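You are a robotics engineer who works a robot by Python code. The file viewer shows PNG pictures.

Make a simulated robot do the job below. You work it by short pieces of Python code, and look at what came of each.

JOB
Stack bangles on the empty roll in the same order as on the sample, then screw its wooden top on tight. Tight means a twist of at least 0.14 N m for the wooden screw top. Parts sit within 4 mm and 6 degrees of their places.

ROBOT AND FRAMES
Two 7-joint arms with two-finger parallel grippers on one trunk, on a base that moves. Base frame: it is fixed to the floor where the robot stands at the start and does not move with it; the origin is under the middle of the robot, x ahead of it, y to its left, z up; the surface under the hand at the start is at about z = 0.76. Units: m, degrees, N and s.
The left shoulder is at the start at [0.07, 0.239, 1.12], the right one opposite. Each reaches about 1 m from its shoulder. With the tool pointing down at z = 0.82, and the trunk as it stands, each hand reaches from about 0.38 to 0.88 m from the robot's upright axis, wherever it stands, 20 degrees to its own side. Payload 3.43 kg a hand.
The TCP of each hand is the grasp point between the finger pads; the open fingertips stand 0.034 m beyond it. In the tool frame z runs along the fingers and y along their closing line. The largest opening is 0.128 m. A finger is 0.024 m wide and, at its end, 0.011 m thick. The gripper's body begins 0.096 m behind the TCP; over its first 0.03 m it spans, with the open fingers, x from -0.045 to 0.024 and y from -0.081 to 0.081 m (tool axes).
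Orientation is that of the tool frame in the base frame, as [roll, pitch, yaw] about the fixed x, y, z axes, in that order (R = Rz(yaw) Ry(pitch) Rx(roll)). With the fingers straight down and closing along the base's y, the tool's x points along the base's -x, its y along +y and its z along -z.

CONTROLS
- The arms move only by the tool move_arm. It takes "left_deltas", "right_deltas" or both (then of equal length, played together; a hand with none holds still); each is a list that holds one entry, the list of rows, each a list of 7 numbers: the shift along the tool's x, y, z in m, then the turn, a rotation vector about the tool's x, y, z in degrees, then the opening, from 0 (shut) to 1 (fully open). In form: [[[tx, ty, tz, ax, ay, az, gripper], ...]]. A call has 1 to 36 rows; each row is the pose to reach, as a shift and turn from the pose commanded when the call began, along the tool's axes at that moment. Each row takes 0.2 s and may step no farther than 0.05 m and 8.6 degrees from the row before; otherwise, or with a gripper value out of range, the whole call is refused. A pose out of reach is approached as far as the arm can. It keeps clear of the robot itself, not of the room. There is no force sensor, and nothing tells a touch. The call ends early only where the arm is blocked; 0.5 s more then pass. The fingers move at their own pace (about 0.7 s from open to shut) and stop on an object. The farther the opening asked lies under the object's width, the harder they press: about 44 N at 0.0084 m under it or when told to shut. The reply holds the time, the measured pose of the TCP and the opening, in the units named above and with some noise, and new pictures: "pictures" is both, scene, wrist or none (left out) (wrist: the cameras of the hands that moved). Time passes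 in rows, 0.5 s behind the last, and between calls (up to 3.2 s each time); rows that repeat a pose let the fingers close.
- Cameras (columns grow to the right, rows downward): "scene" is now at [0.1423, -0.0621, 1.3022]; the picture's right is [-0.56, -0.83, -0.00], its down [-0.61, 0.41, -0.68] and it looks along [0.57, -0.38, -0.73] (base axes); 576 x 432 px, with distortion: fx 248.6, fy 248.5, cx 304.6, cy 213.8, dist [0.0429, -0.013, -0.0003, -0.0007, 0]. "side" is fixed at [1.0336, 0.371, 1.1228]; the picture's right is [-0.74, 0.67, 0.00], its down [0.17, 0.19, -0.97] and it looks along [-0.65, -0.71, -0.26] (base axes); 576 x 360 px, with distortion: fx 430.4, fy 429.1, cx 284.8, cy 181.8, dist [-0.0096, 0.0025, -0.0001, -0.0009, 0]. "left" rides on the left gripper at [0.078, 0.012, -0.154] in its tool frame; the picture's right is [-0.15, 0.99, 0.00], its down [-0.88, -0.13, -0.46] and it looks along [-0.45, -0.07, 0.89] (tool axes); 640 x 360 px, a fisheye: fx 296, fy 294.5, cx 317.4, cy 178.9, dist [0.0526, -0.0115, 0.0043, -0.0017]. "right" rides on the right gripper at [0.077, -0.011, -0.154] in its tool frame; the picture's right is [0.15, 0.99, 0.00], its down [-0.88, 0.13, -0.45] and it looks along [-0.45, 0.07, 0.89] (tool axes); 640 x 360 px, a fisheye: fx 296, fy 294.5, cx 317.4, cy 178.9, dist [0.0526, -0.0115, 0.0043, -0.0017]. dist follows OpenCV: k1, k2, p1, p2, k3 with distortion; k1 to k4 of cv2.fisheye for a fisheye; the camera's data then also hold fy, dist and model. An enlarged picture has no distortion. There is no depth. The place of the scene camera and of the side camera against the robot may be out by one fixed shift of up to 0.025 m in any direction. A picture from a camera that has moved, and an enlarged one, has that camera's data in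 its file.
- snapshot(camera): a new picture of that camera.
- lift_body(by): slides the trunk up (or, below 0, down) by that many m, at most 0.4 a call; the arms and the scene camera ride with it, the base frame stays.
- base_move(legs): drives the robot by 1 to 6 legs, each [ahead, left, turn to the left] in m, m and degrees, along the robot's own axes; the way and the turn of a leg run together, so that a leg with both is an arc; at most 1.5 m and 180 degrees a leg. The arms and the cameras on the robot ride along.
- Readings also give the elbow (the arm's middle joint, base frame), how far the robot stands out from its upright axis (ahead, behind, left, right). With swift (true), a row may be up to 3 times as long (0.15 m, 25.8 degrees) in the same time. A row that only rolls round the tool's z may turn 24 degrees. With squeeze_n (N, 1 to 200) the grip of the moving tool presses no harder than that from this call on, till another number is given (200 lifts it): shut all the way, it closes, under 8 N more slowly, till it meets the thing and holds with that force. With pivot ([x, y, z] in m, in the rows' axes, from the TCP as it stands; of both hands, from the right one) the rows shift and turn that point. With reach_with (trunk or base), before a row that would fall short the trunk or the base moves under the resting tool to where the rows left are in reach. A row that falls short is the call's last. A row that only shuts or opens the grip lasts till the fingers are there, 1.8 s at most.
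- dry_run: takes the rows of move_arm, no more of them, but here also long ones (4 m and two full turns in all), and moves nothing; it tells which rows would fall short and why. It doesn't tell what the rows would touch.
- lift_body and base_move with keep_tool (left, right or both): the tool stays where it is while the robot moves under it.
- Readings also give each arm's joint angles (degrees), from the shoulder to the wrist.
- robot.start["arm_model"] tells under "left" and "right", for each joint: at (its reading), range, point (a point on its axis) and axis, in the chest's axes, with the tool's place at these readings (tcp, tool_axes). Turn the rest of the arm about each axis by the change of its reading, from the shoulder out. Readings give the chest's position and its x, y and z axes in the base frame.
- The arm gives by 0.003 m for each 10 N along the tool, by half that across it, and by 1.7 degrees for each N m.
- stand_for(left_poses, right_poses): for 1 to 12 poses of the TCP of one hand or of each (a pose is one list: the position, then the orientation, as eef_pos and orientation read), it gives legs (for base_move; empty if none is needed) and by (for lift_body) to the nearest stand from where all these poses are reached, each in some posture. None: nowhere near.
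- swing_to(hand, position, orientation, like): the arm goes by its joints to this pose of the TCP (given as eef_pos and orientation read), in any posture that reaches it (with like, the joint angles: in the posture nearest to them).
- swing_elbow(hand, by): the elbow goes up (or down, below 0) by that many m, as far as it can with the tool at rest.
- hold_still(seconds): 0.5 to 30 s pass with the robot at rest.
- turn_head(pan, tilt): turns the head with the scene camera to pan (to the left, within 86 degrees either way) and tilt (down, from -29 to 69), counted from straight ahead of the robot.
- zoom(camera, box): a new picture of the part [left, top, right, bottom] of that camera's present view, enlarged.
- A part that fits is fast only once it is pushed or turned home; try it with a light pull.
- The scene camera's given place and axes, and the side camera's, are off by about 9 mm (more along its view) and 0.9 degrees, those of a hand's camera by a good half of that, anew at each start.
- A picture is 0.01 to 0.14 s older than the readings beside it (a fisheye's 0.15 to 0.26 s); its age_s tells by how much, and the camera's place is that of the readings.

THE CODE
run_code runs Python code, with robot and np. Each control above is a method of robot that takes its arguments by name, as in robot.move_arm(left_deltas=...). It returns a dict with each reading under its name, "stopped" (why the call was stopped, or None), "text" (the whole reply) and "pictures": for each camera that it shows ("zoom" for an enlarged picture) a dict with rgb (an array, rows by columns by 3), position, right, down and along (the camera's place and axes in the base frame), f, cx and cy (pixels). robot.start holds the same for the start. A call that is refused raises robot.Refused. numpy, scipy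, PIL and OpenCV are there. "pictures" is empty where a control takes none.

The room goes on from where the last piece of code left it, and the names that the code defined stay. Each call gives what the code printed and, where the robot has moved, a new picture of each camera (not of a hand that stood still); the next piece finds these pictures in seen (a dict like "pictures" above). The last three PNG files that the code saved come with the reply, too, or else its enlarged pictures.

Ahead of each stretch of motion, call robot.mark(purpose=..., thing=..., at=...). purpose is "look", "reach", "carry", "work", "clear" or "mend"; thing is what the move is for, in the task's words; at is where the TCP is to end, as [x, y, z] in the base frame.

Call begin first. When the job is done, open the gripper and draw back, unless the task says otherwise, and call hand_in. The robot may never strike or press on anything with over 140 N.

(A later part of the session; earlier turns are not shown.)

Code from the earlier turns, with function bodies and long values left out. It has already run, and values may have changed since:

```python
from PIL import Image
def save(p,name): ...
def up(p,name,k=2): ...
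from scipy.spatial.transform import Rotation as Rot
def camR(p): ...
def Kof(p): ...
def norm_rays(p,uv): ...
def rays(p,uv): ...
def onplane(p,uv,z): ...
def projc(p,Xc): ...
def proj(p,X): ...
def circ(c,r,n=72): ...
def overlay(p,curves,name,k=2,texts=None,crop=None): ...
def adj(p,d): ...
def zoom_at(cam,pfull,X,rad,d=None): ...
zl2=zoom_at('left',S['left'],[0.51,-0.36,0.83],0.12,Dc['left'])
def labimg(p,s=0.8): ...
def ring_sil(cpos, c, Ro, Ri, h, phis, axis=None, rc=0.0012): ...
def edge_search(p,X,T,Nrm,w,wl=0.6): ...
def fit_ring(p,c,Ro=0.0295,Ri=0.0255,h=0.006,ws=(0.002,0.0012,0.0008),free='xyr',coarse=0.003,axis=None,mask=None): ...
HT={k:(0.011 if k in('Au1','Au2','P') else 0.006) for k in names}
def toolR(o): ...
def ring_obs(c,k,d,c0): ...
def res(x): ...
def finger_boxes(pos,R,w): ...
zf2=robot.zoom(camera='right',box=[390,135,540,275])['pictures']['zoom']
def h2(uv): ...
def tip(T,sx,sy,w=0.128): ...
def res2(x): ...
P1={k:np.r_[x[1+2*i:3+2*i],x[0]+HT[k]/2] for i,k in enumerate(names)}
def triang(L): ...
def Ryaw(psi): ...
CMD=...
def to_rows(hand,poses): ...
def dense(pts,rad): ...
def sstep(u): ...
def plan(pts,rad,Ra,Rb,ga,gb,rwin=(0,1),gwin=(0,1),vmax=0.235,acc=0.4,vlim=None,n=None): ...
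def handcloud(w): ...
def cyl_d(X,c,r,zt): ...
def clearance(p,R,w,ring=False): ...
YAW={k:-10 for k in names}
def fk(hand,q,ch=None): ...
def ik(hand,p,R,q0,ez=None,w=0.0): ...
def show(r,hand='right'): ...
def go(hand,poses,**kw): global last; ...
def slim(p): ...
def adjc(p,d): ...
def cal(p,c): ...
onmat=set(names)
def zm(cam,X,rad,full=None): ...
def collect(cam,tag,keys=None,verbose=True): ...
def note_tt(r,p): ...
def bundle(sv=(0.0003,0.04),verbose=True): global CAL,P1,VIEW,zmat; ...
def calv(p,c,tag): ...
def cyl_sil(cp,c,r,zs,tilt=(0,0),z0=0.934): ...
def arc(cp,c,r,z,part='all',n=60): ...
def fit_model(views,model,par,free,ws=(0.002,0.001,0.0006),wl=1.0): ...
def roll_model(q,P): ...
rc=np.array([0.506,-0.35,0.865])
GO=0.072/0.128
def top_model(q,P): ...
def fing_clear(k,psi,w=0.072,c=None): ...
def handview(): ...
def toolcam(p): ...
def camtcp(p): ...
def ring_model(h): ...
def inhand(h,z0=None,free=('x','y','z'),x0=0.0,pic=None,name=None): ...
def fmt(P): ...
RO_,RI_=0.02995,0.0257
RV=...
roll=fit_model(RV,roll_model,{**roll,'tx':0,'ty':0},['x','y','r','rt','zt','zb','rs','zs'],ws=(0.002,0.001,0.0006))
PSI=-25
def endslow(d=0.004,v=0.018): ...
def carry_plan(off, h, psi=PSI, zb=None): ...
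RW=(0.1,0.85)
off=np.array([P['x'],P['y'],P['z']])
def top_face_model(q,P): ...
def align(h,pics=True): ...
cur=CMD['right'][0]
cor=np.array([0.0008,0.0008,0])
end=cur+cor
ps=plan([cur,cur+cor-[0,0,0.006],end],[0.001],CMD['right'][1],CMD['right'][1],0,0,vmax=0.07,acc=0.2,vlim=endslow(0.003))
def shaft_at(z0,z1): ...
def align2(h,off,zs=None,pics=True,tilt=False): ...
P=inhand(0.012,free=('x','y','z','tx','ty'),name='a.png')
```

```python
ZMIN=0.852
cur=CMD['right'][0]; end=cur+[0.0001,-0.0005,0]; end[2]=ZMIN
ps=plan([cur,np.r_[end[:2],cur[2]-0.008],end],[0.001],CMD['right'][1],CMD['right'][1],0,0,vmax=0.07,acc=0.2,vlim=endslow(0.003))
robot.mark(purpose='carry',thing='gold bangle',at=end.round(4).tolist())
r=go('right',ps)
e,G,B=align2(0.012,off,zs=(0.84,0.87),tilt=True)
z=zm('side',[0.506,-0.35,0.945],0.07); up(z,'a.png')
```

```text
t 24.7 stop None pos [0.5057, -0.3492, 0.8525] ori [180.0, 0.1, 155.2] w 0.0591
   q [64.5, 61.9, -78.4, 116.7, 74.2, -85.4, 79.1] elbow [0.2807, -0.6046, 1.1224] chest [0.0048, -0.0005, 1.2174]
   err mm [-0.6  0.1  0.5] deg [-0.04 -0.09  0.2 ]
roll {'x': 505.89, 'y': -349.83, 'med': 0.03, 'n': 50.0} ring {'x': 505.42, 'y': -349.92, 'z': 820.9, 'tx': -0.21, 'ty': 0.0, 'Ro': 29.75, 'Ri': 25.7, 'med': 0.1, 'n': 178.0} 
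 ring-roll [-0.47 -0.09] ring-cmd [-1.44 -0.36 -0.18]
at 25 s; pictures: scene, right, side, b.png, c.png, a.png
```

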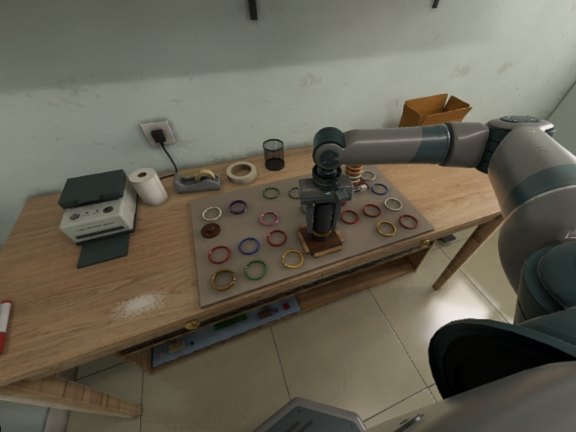

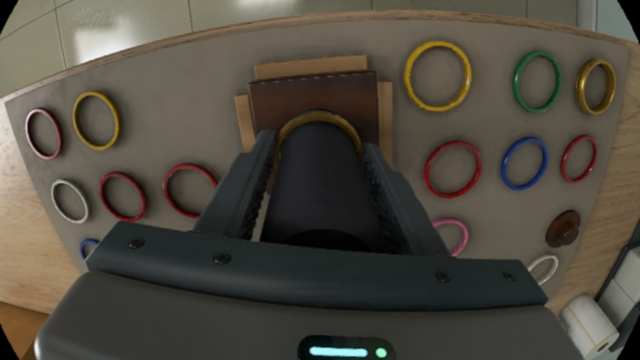

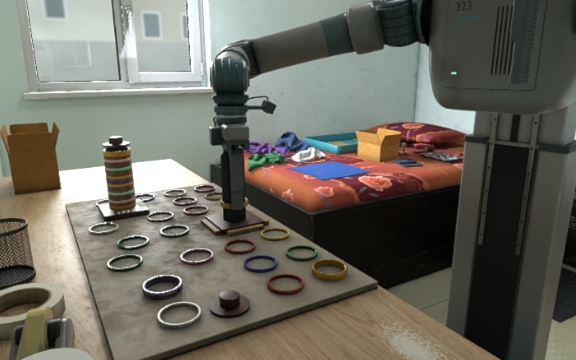

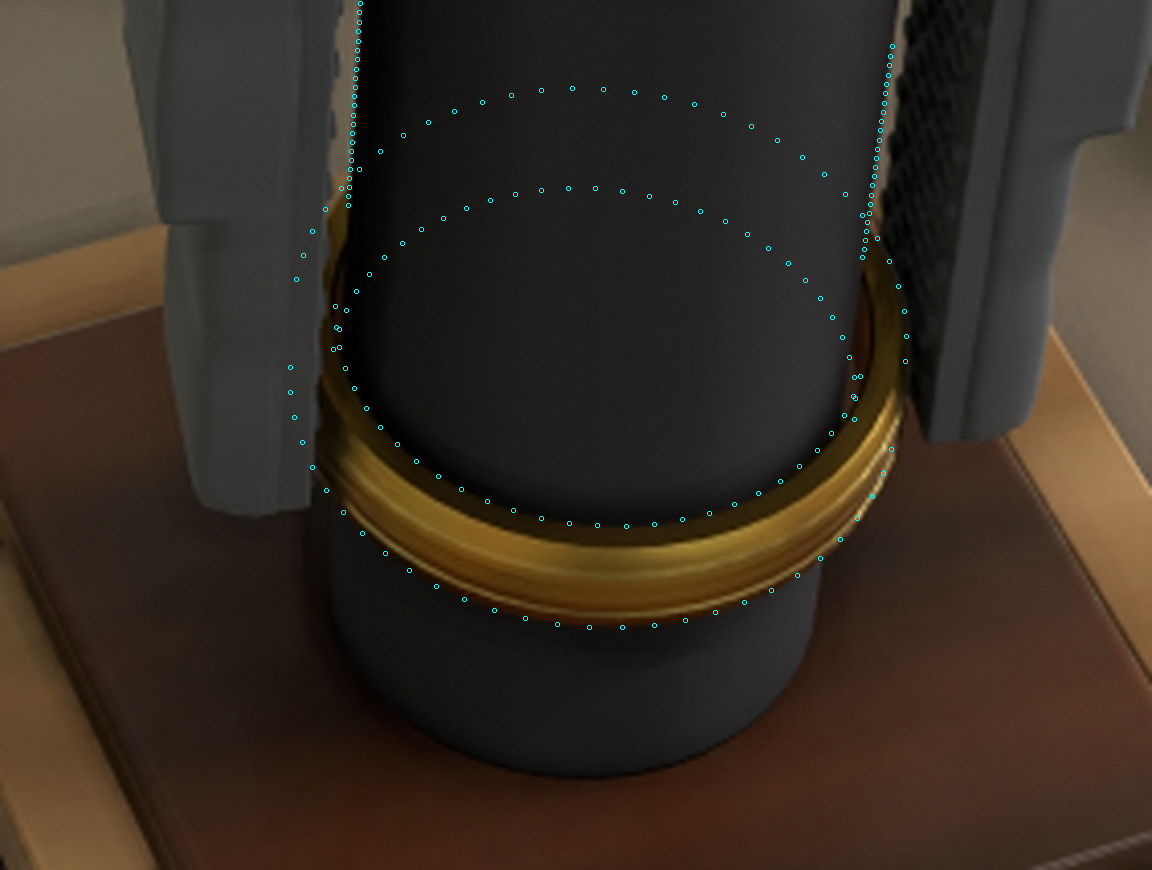

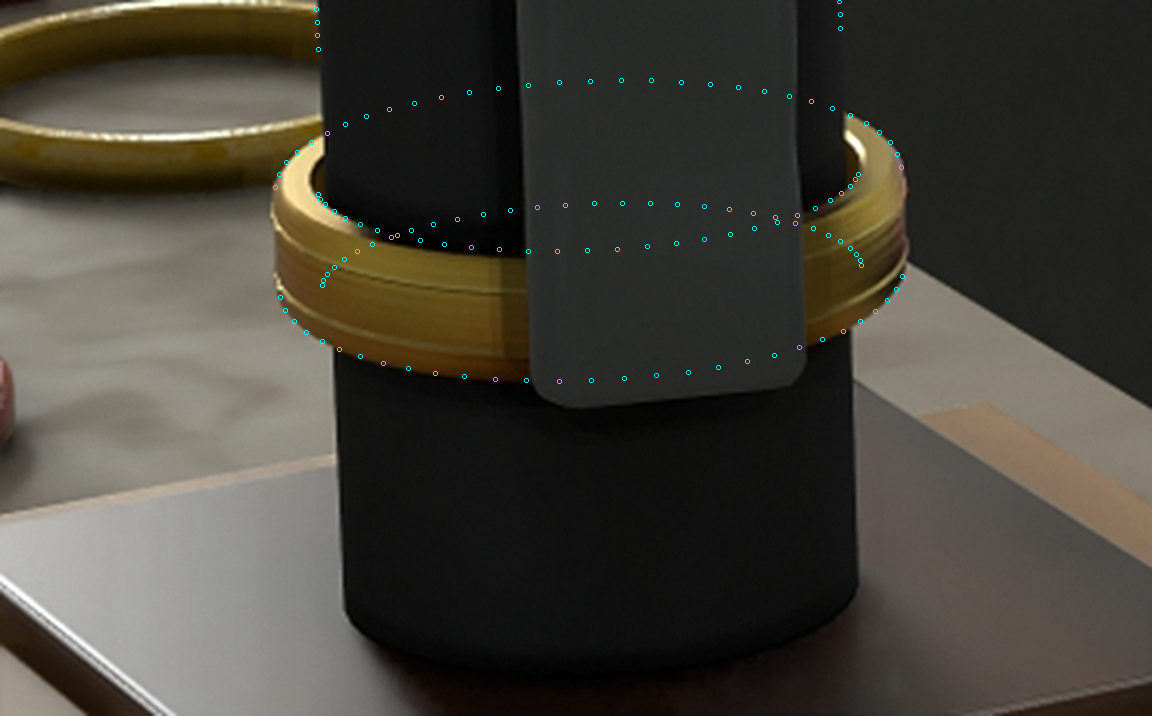

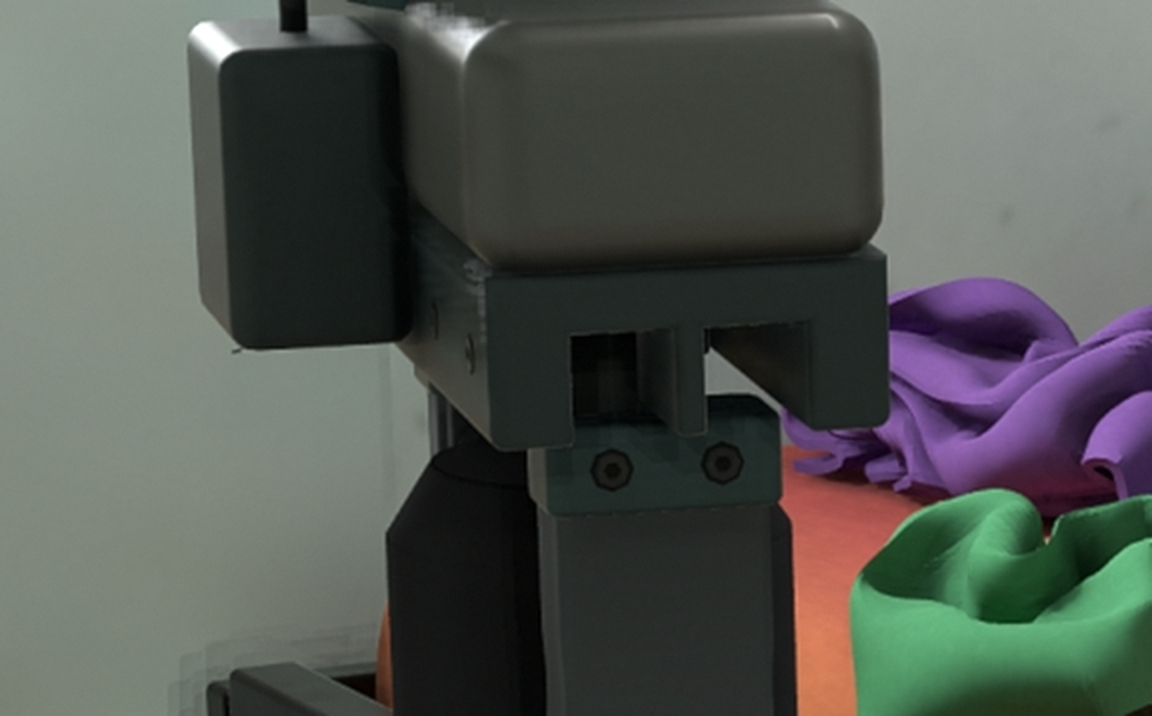

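```python
ZUP=0.992
def release(thing,g=GO):
    cur,R,_=CMD['right']; end=np.r_[cur[:2],max(ZUP,cur[2]+0.02)]
    ps=[(cur,R,g)]+plan([cur,end],[],R,R,g,g,vmax=0.2,acc=0.5)
    robot.mark(purpose='clear',thing=thing,at=end.round(4).tolist()); return go('right',ps)
ZG=0.8062   # commanded TCP height for a grasp on the mat
def reach_plan(c,psi,zend,g=GO):
    R=Ryaw(psi); cur=CMD['right'][0]; end=np.r_[c[:2],zend]; zt=max(cur[2],0.998); dist=np.linalg.norm(end[:2]-cur[:2])
    for zt in (zt,zt+0.012):
      for f1,r2,rw in [(0.75,0.15,0.9),(0.6,0.15,0.85),(0.5,0.13,0.8),(0.4,0.11,0.7),(0.3,0.08,0.6),(0.2,0.05,0.55),(0.12,0.03,0.5)]:
        pts=[cur,np.r_[end[:2],zt],end]; rad=[(f1*dist,min(r2,zt-zend-0.01))]; kw=dict(rwin=(0,rw),gwin=(0.1,0.7))
        fine=plan(pts,rad,CMD['right'][1],R,CMD['right'][2],g,n=70,**kw)
        cl=[min(min(v) for v in clearance(p,Rr,gg*.128).values()) for p,Rr,gg in fine]
        ok=min(cl)>min(0.018,cl[0]-0.002,cl[-1]-0.002)
        if ok: break
      if ok: break
    ps=plan(pts,rad,CMD['right'][1],R,CMD['right'][2],g,vlim=endslow(0.003,0.02),**kw); print('reach rows',len(ps),'clear',round(min(cl),4),'f',f1,'ok',ok)
    assert ok
    return ps
CN={'R':'red bangle','W':'white bangle','G':'green bangle','Y':'yellow bangle','P':'purple bangle','A':'gold bangle'}
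def checked(ps):
    t=robot.dry_run(right_deltas=[to_rows('right',ps)])['text']
    assert 'every row is in reach' in t,t
    return ps
def reach(k,psi=None):
    psi=YAW[k] if psi is None else psi
    ps=checked(reach_plan(P1[k],psi,ZG+0.025)); robot.mark(purpose='reach',thing=CN[k[0]],at=[*P1[k][:2].round(4),ZG]); return go('right',ps)
def stackpic(name='c.png'):
    a=zm('side',[0.506,-0.35,0.862],0.205); b=zm('scene',[0.506,-0.35,0.85],0.13)
    ims=[Image.fromarray(p['rgb']) for p in (a,b)]
    ims=[im.crop((im.width//2-130,0,im.width//2+130,im.height)).resize((int(260*870/im.height),870),Image.LANCZOS) for im in ims]
    o=Image.new('RGB',(sum(i.width for i in ims),870)); o.paste(ims[0],(0,0)); o.paste(ims[1],(ims[0].width,0)); o.save(name)
def locate(k,name='a.png'):
    z=robot.zoom(camera='right',box=[250,72,392,214])['pictures']['zoom']; q=cal(z,'right')
    r=fit_ring(q,P1[k],RO_,RI_,HT[k],free='xy',coarse=0.004)
    if name: overlay(q,[circ(P1[k],RO_)],name,k=1)
    if r is None: print(k,'not found'); return None
    print(k,'hand cam shift',((r['c']-P1[k])*1000).round(1),'n',r['n'],'med',round(r['med'],2)); return r
release('gold bangle')
YAW.update(R2=-30)
print(fing_clear('R2',YAW['R2']))
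reach('R2'); L=locate('R2'); stackpic()
```

```text
t 26.9 stop None pos [0.5058, -0.3492, 0.9921] ori [180.0, 0.0, 155.2] w 0.0724
   q [77.1, 63.1, -71.9, 120.2, 88.1, -98.5, 80.8] elbow [0.289, -0.6077, 1.1819] chest [0.0036, 0.0, 1.2192]
   err mm [-0.5  0.1  0.1] deg [ 0.  -0.   0.2]
(np.float64(6.9), 'B1')
reach rows 10 clear 0.0163 f 0.12 ok False
Traceback (most recent call last):
  File "code33", line 43, in <module>
    reach('R2'); L=locate('R2'); stackpic()
    ~~~~~^^^^^^
  File "code33", line 28, in reach
    ps=checked(reach_plan(P1[k],psi,ZG+0.025)); robot.mark(purpose='reach',thing=CN[k[0]],at=[*P1[k][:2].round(4),ZG]); return go('right',ps)
               ~~~~~~~~~~^^^^^^^^^^^^^^^^^^^^
  File "code33", line 19, in reach_plan
    assert ok
           ^^
AssertionError
at 27 s; pictures: scene, right, side
```

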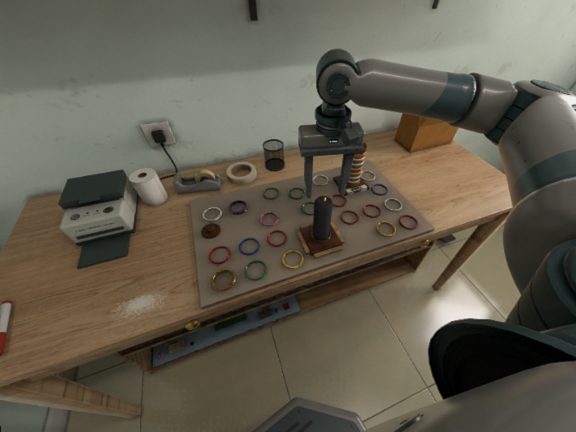

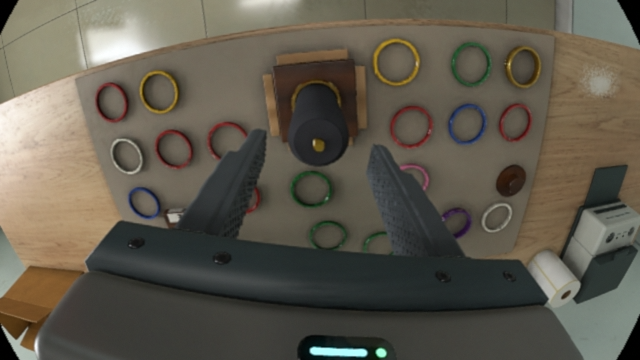

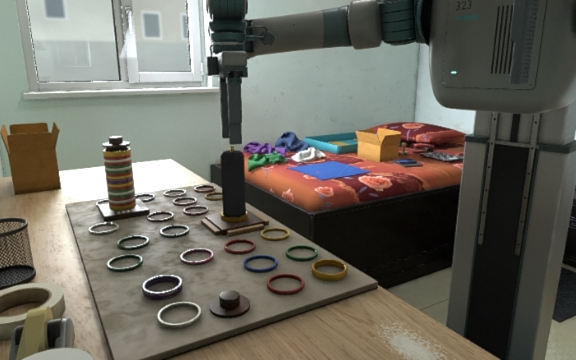

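```python
def reach_plan(c,psi,zend,g=GO):
    R=Ryaw(psi); cur=CMD['right'][0]; end=np.r_[c[:2],zend]; z0=max(cur[2],0.998); dist=np.linalg.norm(end[:2]-cur[:2])
    for zt in (z0,z0+0.02,z0+0.04):
      for f1,r2,rw in [(0.75,0.15,0.9),(0.6,0.15,0.85),(0.5,0.13,0.8),(0.4,0.11,0.7),(0.3,0.08,0.6),(0.2,0.05,0.55),(0.12,0.03,0.5)]:
        pts=[cur,np.r_[end[:2],zt],end]; rad=[(f1*dist,min(r2,zt-zend-0.01))]; kw=dict(rwin=(0,rw),gwin=(0.1,0.7))
        fine=plan(pts,rad,CMD['right'][1],R,CMD['right'][2],g,n=70,**kw)
        cl=[min(min(v) for v in clearance(p,Rr,gg*.128).values()) for p,Rr,gg in fine]
        ok=all(c_>(0.0115 if np.linalg.norm(p[:2]-cur[:2])<0.06 else min(0.02,cl[-1]-0.002)) for c_,(p,_,_) in zip(cl,fine))
        if ok: break
      if ok: break
    ps=plan(pts,rad,CMD['right'][1],R,CMD['right'][2],g,vlim=endslow(0.003,0.02),**kw); print('reach rows',len(ps),'clear',round(min(cl),4),'f',f1,'zt',zt,'ok',ok)
    assert ok
    return ps
YAW.update(R2=-15); print(fing_clear('R2',YAW['R2']))
reach('R2'); L=locate('R2'); stackpic()
```

```text
(np.float64(8.0), 'B1')
reach rows 10 clear 0.0181 f 0.75 zt 1.018 ok True
t 29.3 stop None pos [0.5751, -0.2336, 0.8301] ori [-179.9, 0.1, 165.2] w 0.0724
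   q [67.0, 43.6, -81.1, 104.9, 72.0, -87.4, 75.3] elbow [0.3784, -0.5159, 1.0961] chest [0.0039, 0.0005, 1.2188]
   err mm [-0.3  3.2 -1.1] deg [-0.12 -0.07  0.2 ]
R2 hand cam shift [ 0.3 -0.6  0. ] n 108 med 0.73
at 29 s; pictures: scene, right, side, a.png, c.png
```

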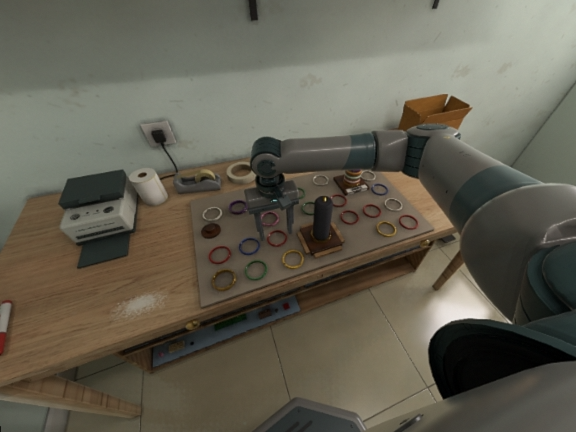

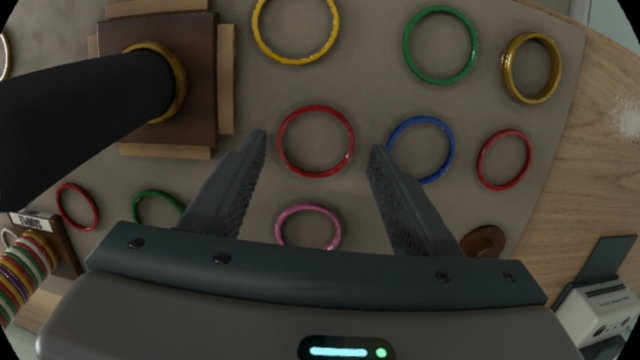

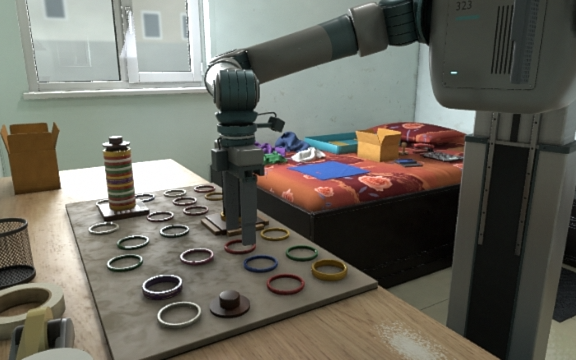

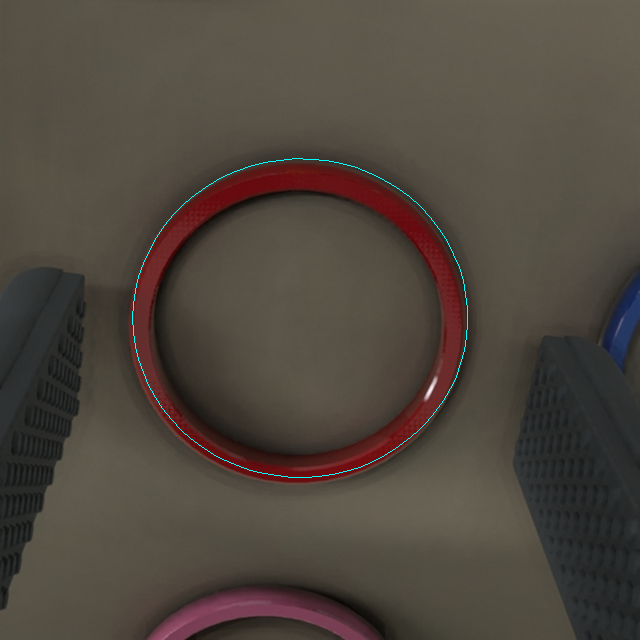

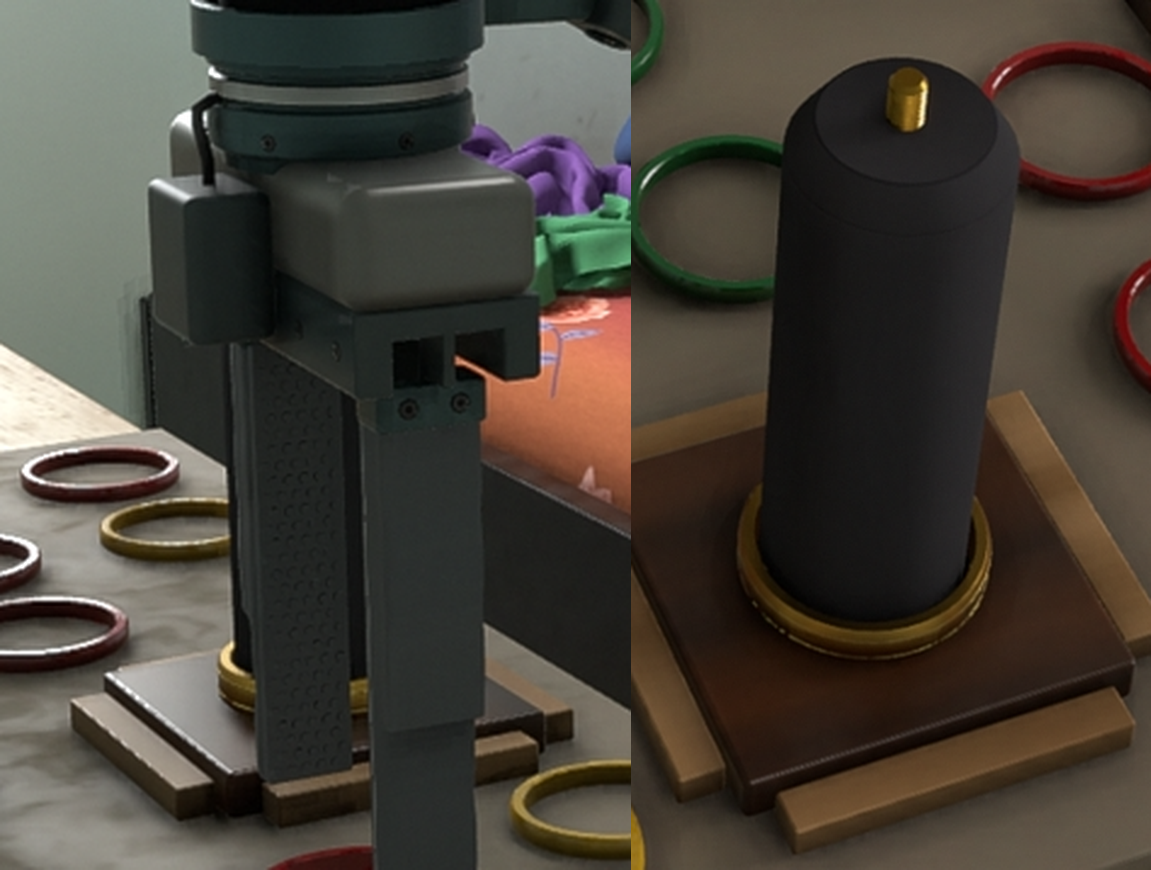

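```python
def grasp(k,L,extra=(0,0),dz=0.0):
    p=handview(); T=camtcp(p); cur,R,g=CMD['right']
    rel=L['c'][:2]-T[0][:2]; d=0.5*(rel+(P1[k][:2]-cur[:2]))+np.array(extra)
    print('rel',(rel*1000).round(1),'move',(d*1000).round(1)); assert np.linalg.norm(d)<0.008
    zg=ZG+dz; H=cur[2]-zg; ps=[]
    for fz,fx in [(0.72,0.6),(0.36,1),(0.11,1),(0.02,1),(0,1)]: ps.append((np.r_[cur[:2]+d*fx,zg+H*fz],R,g))
    ps.append((ps[-1][0],R,0.0))
    robot.mark(purpose='reach',thing=CN[k[0]],at=ps[-1][0].round(4).tolist()); r=go('right',ps,squeeze_n=10)
    P=inhand(HT[k],name='a.png'); Pt=inhand(HT[k],free=('x','y','z','tx','ty')); print('inhand',fmt(P),'tilt',round(Pt['tx']*57.3,1),round(Pt['ty']*57.3,1))
    assert 0.057<r['right_grip_width']<0.0605
    onmat.discard(k); return np.array([P['x'],P['y'],P['z']])
off=grasp('R2',L)
print(camtcp(handview())[0])
b=zm('side',P1['R2']+[0,0,.005],0.05); up(b,'b.png')
```

```text
rel [ 0.6 -1.7] move [ 0.3 -0.8]
t 31.7 stop None pos [0.5758, -0.2365, 0.8072] ori [-179.8, 0.0, 165.2] w 0.0594
   q [65.1, 43.1, -81.7, 103.1, 70.3, -85.5, 74.2] elbow [0.3762, -0.5073, 1.082] chest [0.004, 0.0005, 1.2188]
   err mm [0.1 1.1 1. ] deg [-0.19  0.05  0.2 ]
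inhand {'x': -0.82, 'y': -0.01, 'z': 33.14, 'tx': 0.0, 'ty': 0.0, 'Ro': 29.95, 'Ri': 25.7, 'med': 0.1, 'n': 127.0} tilt -2.0 0.5
[ 0.57479129 -0.23700189  0.80730015]
at 32 s; pictures: scene, right, side, a.png, b.png
```

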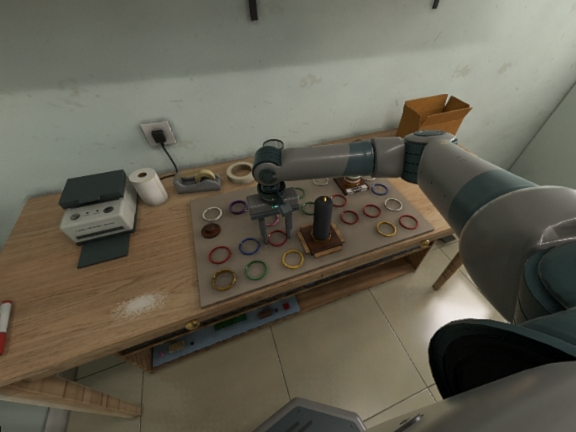

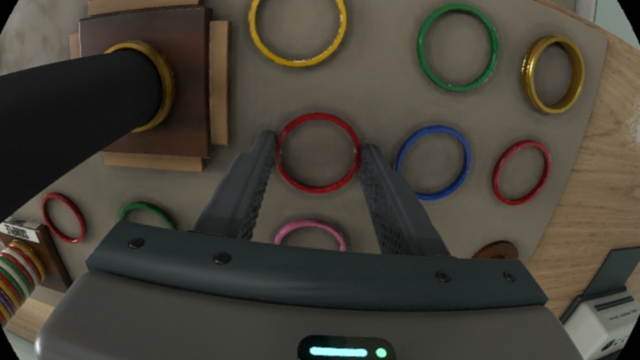

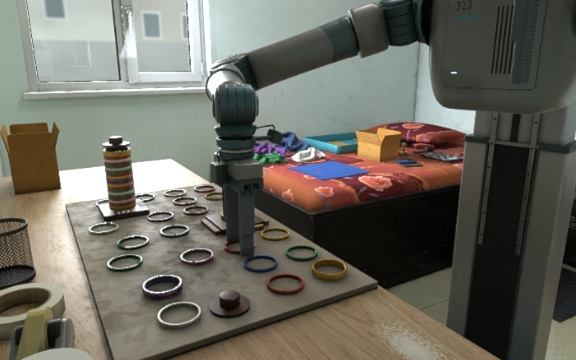

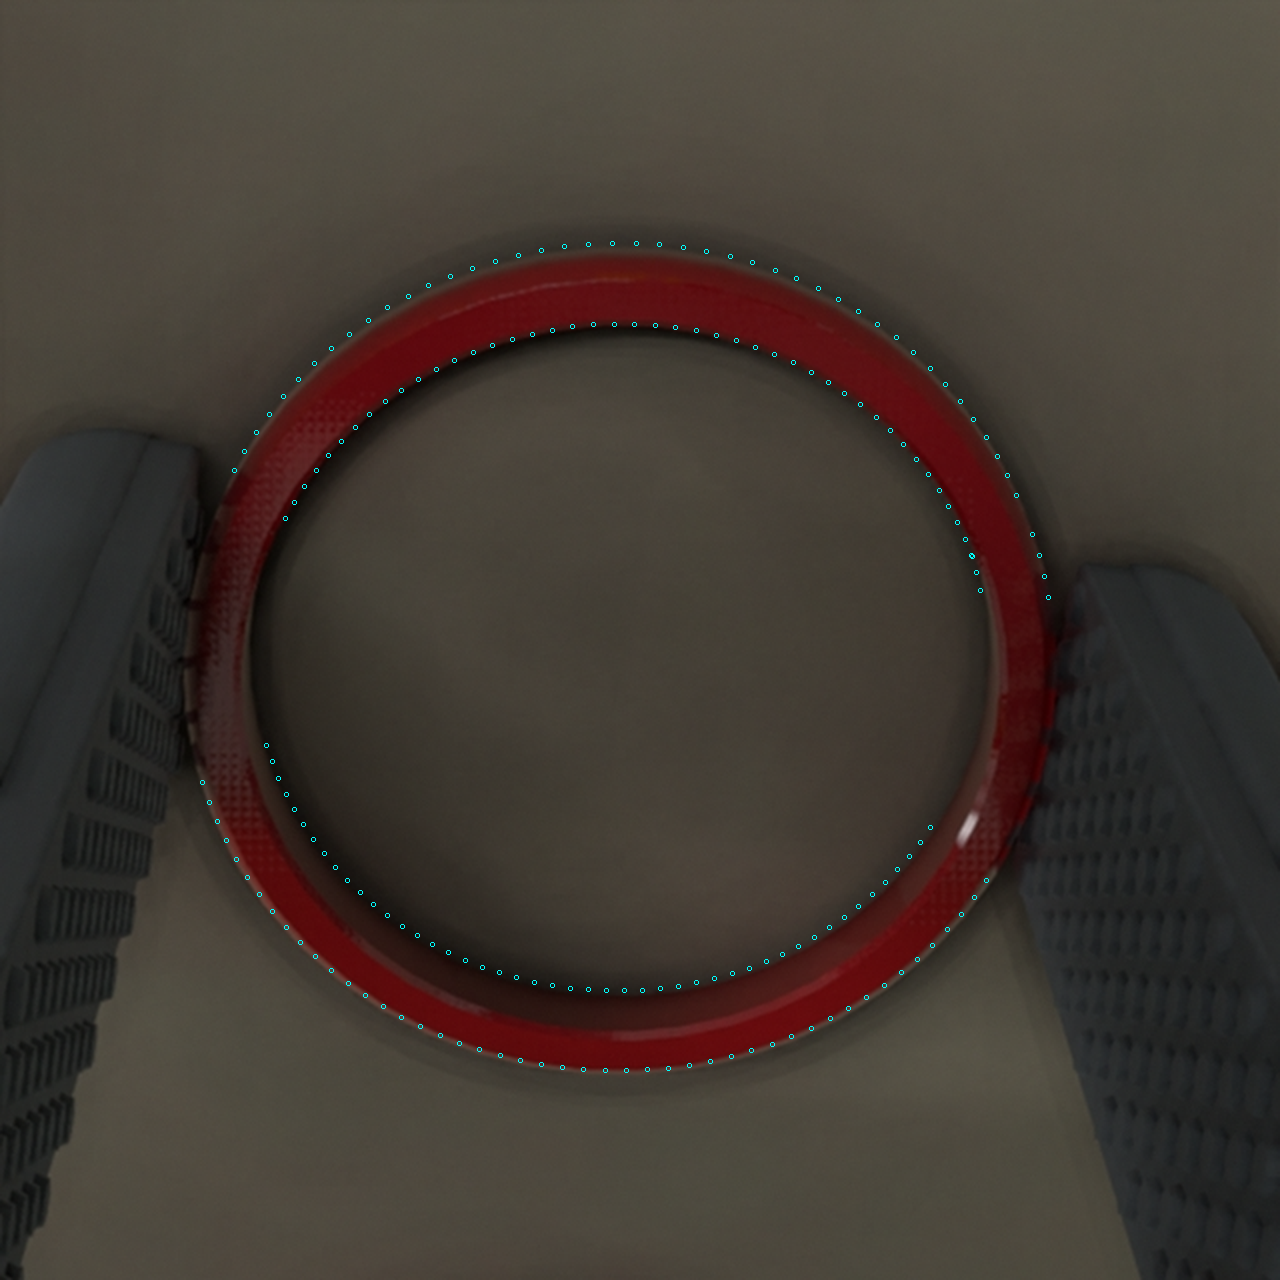

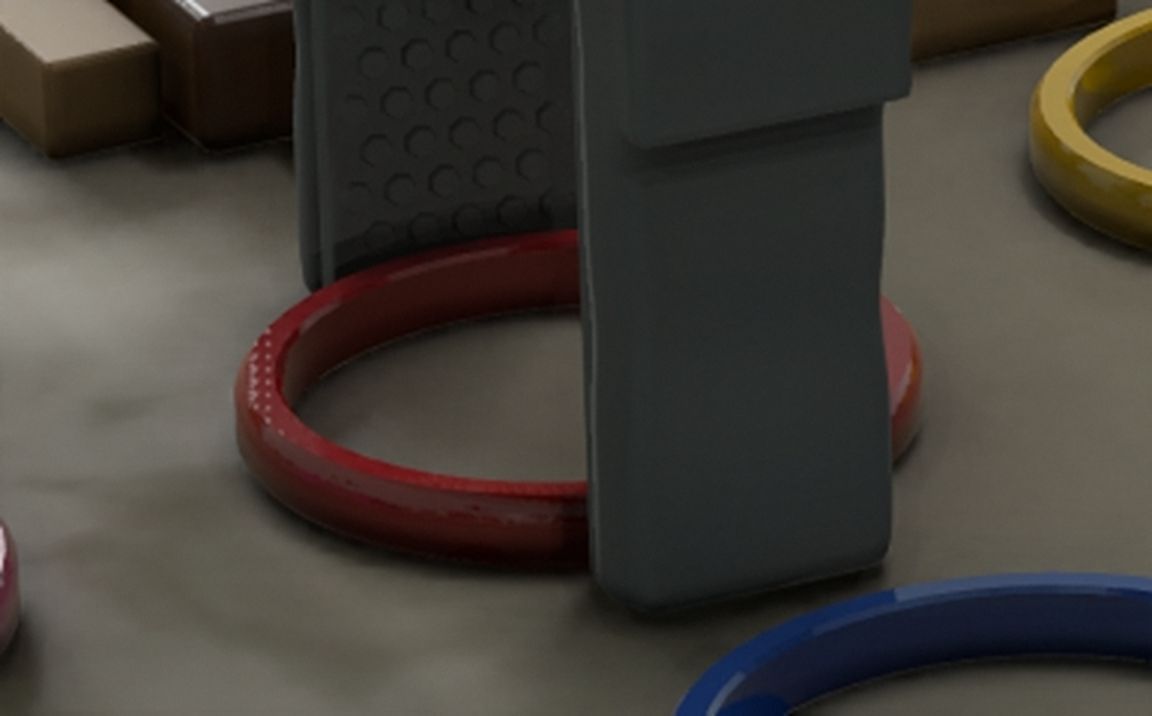

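```python
ZG=0.805
AIM=np.array([0.5070,-0.3495])
def carry_plan(off,h,psi=PSI,zb=None):
    R=Ryaw(psi); cur=CMD['right'][0]; zb=zb or roll['zt']+0.003
    end=np.r_[AIM,zb+h/2]-R@off; zt=end[2]+0.034
    dist=np.linalg.norm(end[:2]-cur[:2])
    for zt in (zt,zt+0.015,zt+0.03):
      for r1,r2,rw in [(0.19,0.5*dist,(0.1,0.85)),(0.15,0.5*dist,(0.15,0.85)),(0.12,0.4*dist,(0.2,0.87)),(0.09,0.35*dist,(0.25,0.9)),(0.06,0.3*dist,(0.3,0.9)),(0.03,0.2*dist,(0.35,0.9))]:
        pts=[cur,np.r_[cur[:2],zt],np.r_[end[:2],zt],end]; rad=[(r1,r2),(0.045,zt-end[2]-0.012)]
        kw=dict(rwin=rw,vlim=endslow())
        fine=plan(pts,rad,CMD['right'][1],R,0,0,n=70,**kw)
        cl=[min(min(v) for v in clearance(p,Rr,0.06,True).values()) for p,Rr,g in fine]
        cs=[c for c,(p,_,_) in zip(cl,fine) if np.linalg.norm(p[:2]-end[:2])>0.008]; m=min(cs)
        ok=all(c>(0.012 if np.linalg.norm(p[:2]-end[:2])<0.04 else min(0.02,cl[0]-0.002)) for c,(p,_,_) in zip(cl,fine) if np.linalg.norm(p[:2]-end[:2])>0.008)
        if ok: break
      if ok: break
    ps=plan(pts,rad,CMD['right'][1],R,0,0,**kw); print('carry rows',len(ps),'clear',round(m,4),'r',r1,'zt',round(zt,3),ok); assert ok
    return ps
ALOG=[]
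def carry(k,off):
    ps=checked(carry_plan(off,HT[k])); robot.mark(purpose='carry',thing=CN[k[0]],at=ps[-1][0].round(4).tolist()); r=go('right',ps)
    assert 0.057<r['right_grip_width']<0.0605
    P=inhand(HT[k],name='a.png'); Pt=inhand(HT[k],free=('x','y','z','tx','ty')); print('inhand',fmt(P),'tilt',round(Pt['tx']*57.3,1),round(Pt['ty']*57.3,1))
    e,G,B=align2(HT[k],off,tilt=True); ALOG.append((k,'hover',e,G,B,CMD['right'][0]+CMD['right'][1]@off)); return e,G,B
e,G,B=carry('R2',off)
```

```text
carry rows 11 clear 0.0241 r 0.19 zt 1.006 True
t 34.3 stop None pos [0.5069, -0.349, 0.9718] ori [-179.8, 0.0, 154.8] w 0.0594
   q [75.1, 62.8, -72.5, 120.0, 86.2, -97.0, 81.1] elbow [0.2858, -0.6055, 1.1719] chest [0.0036, 0.0, 1.2192]
   err mm [ 0.6  0.1 -0.2] deg [-0.18  0.08 -0.2 ]
inhand {'x': -0.77, 'y': -0.06, 'z': 32.55, 'tx': 0.0, 'ty': 0.0, 'Ro': 29.95, 'Ri': 25.7, 'med': 0.09, 'n': 178.0} tilt -0.9 -0.6
roll {'x': 505.78, 'y': -349.8, 'med': 0.04, 'n': 88.0} ring {'x': 506.18, 'y': -348.74, 'z': 940.04, 'tx': 0.11, 'ty': -0.06, 'Ro': 29.75, 'Ri': 25.7, 'med': 0.06, 'n': 336.0} 
 ring-roll [0.4  1.07] ring-cmd [-0.82  0.76  1.16]
at 34 s; pictures: scene, right, side, a.png, b.png, c.png
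```

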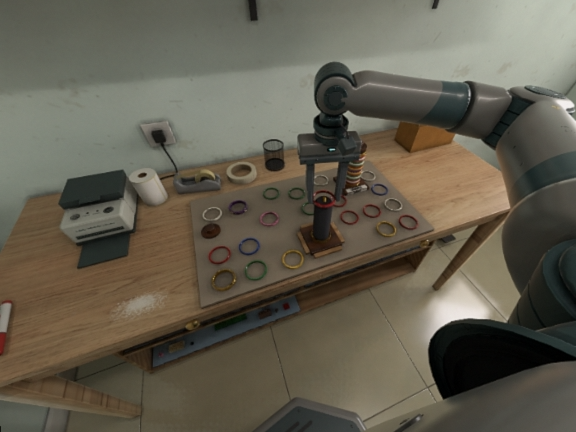

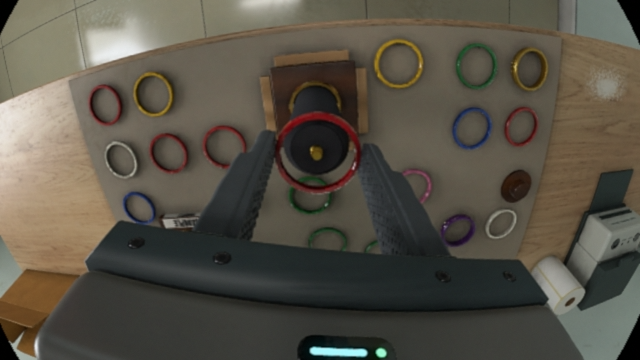

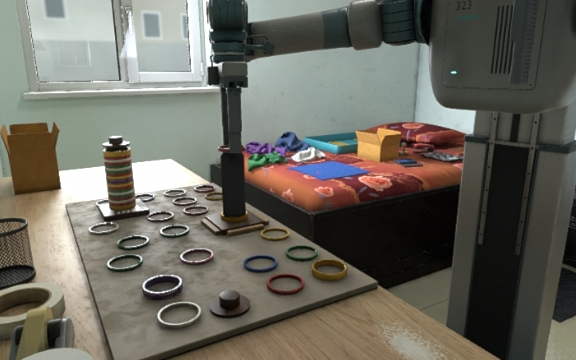

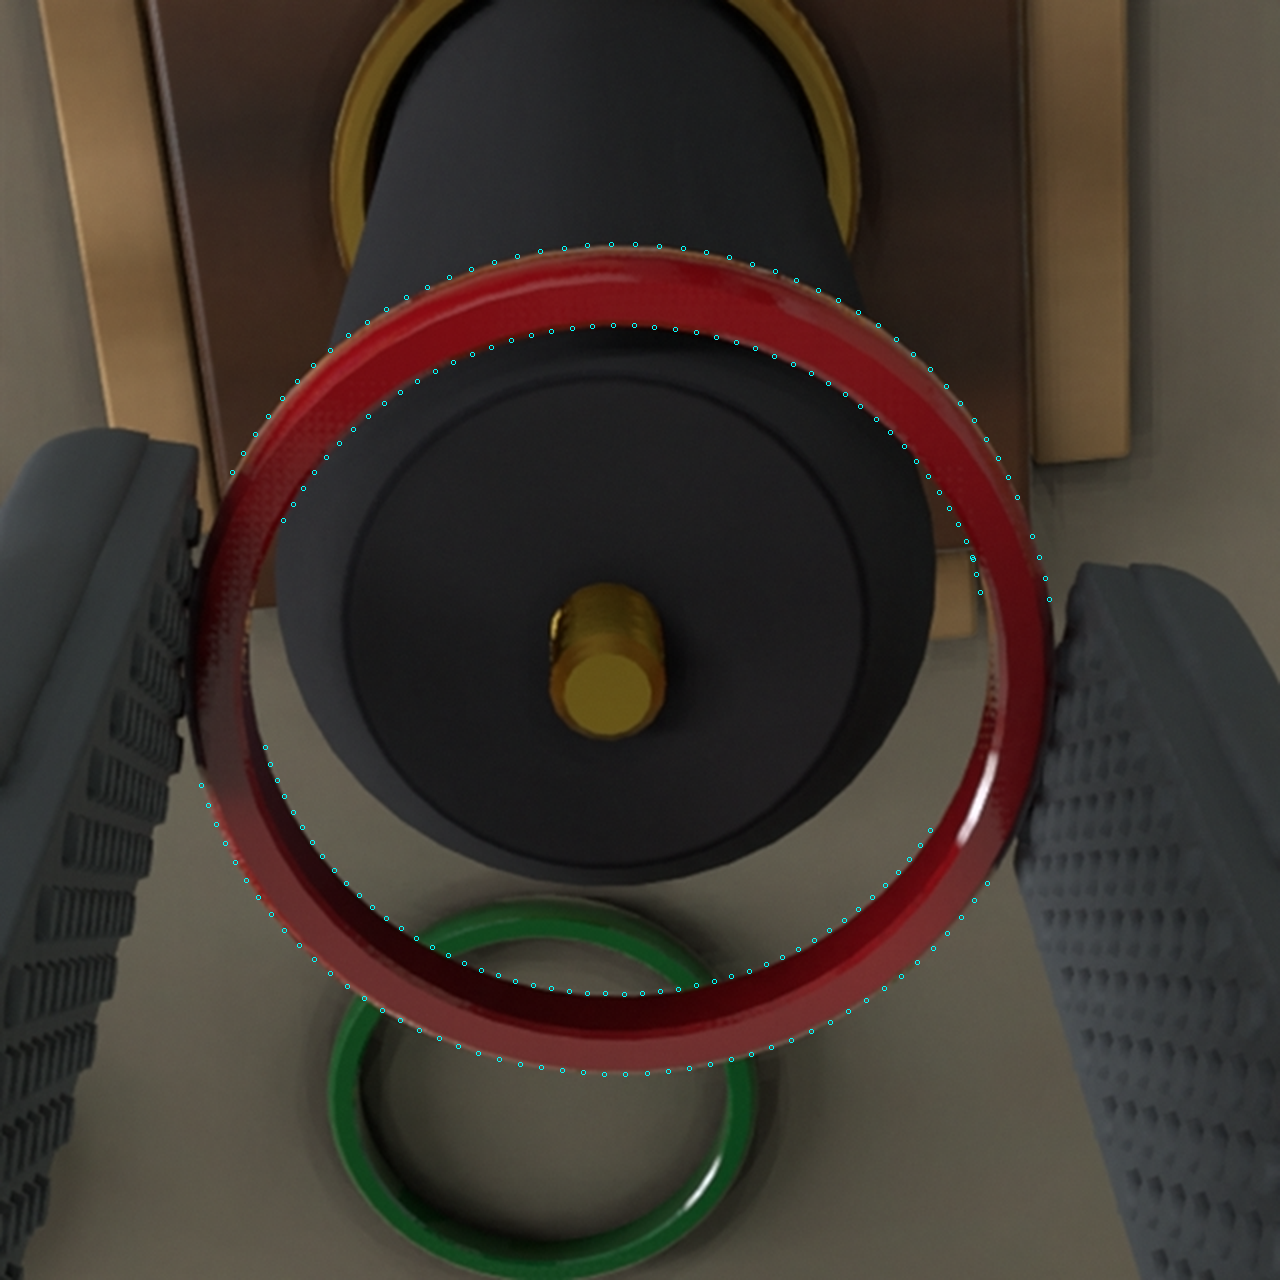

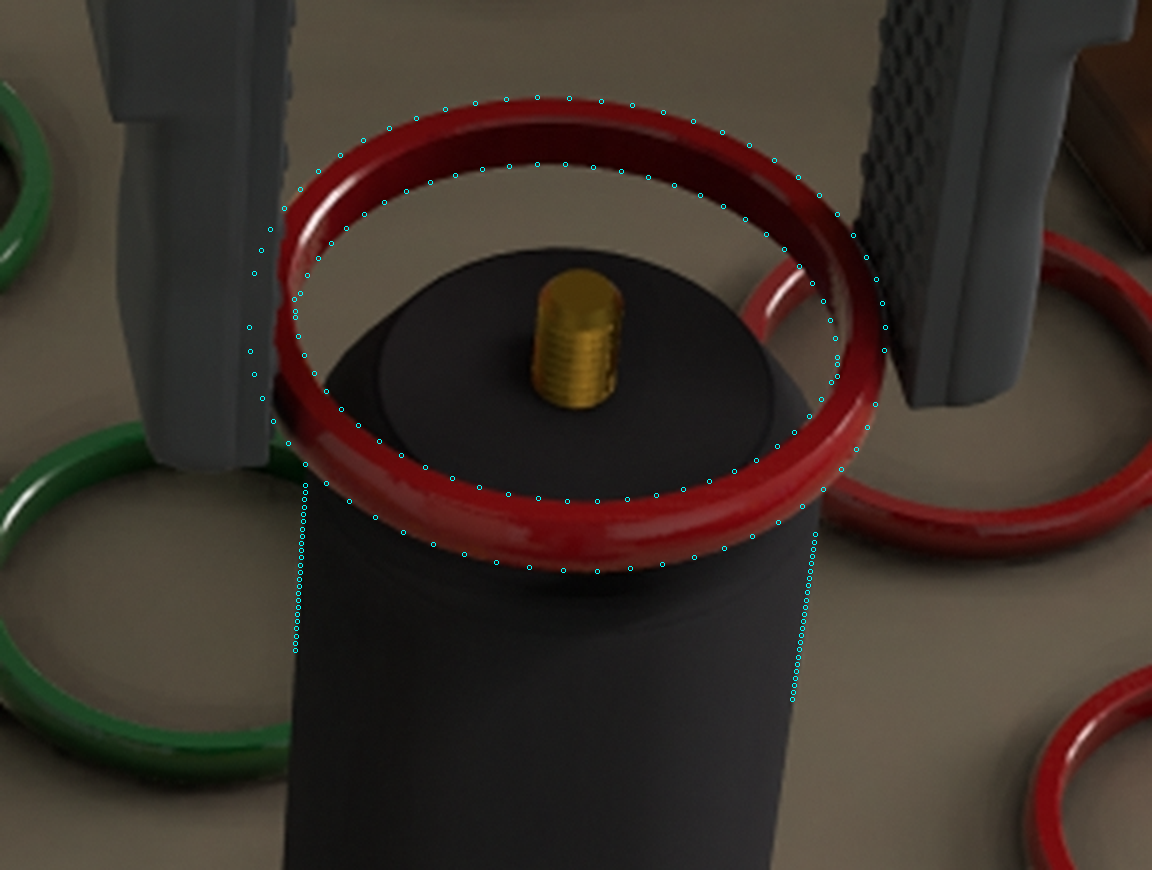

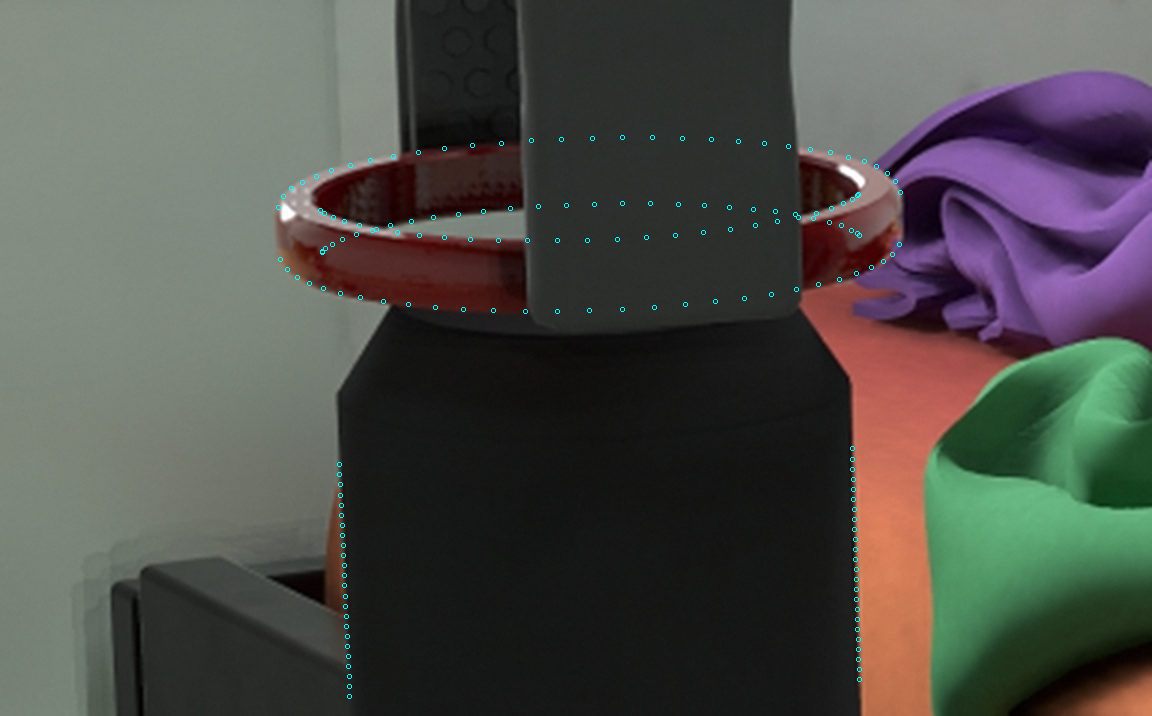

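```python
ROLLF=np.array([0.5058,-0.34988]); DMEAN=np.array([-0.00125,-0.0002]); HMEAN=np.array([-0.0009,0.0])
STACK=0.7841+0.012
def lower(k,off,G,gap=0.0012,pics=True):
    cur,R,_=CMD['right']; cw=cur+R@off; hov=np.array([G['x'],G['y']])-cw[:2]
    cor=-((cw[:2]-ROLLF)+DMEAN+0.5*(hov-HMEAN)); assert np.linalg.norm(cor)<0.003
    zend=max(ZMIN,STACK+gap+HT[k]/2+off[2]); end=np.r_[cur[:2]+cor,zend]
    print('cor',(cor*1000).round(2),'zend',round(zend,4))
    ps=plan([cur,np.r_[end[:2],cur[2]-0.005],end],[0.001],R,R,0,0,vmax=0.09,acc=0.25,vlim=lambda D,s,L:np.where(L-s<0.003,0.018,np.where(s<0.02,0.05,1)))
    robot.mark(purpose='carry',thing=CN[k[0]],at=end.round(4).tolist()); r=go('right',checked(ps))
    cw=end+R@off; zs=(cw[2]+0.012,min(cw[2]+0.04,0.918)) if cw[2]<0.895 else None
    if zs:
        e,G,B=align2(HT[k],off,zs=zs,tilt=True,pics=pics); ALOG.append((k,'down',e,G,B,cw)); return e,G
e,G=lower('R2',off,G)
```

```text
cor [ 0.01 -0.56] zend 0.852
t 36.7 stop None pos [0.5066, -0.3476, 0.8513] ori [-179.8, 0.0, 154.8] w 0.0594
   q [63.9, 61.5, -78.1, 116.2, 74.0, -85.5, 79.3] elbow [0.2818, -0.6013, 1.1276] chest [0.0046, 0.0002, 1.2229]
   err mm [ 0.3  2.1 -0.7] deg [-0.18  0.08 -0.2 ]
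roll {'x': 505.93, 'y': -349.9, 'med': 0.04, 'n': 47.0} ring {'x': 506.22, 'y': -349.74, 'z': 819.99, 'tx': 0.5, 'ty': 0.37, 'Ro': 29.75, 'Ri': 25.7, 'med': 0.07, 'n': 211.0} 
 ring-roll [0.29 0.16] ring-cmd [-0.8   0.32  1.13]
at 37 s; pictures: scene, right, side, b.png, c.png
```

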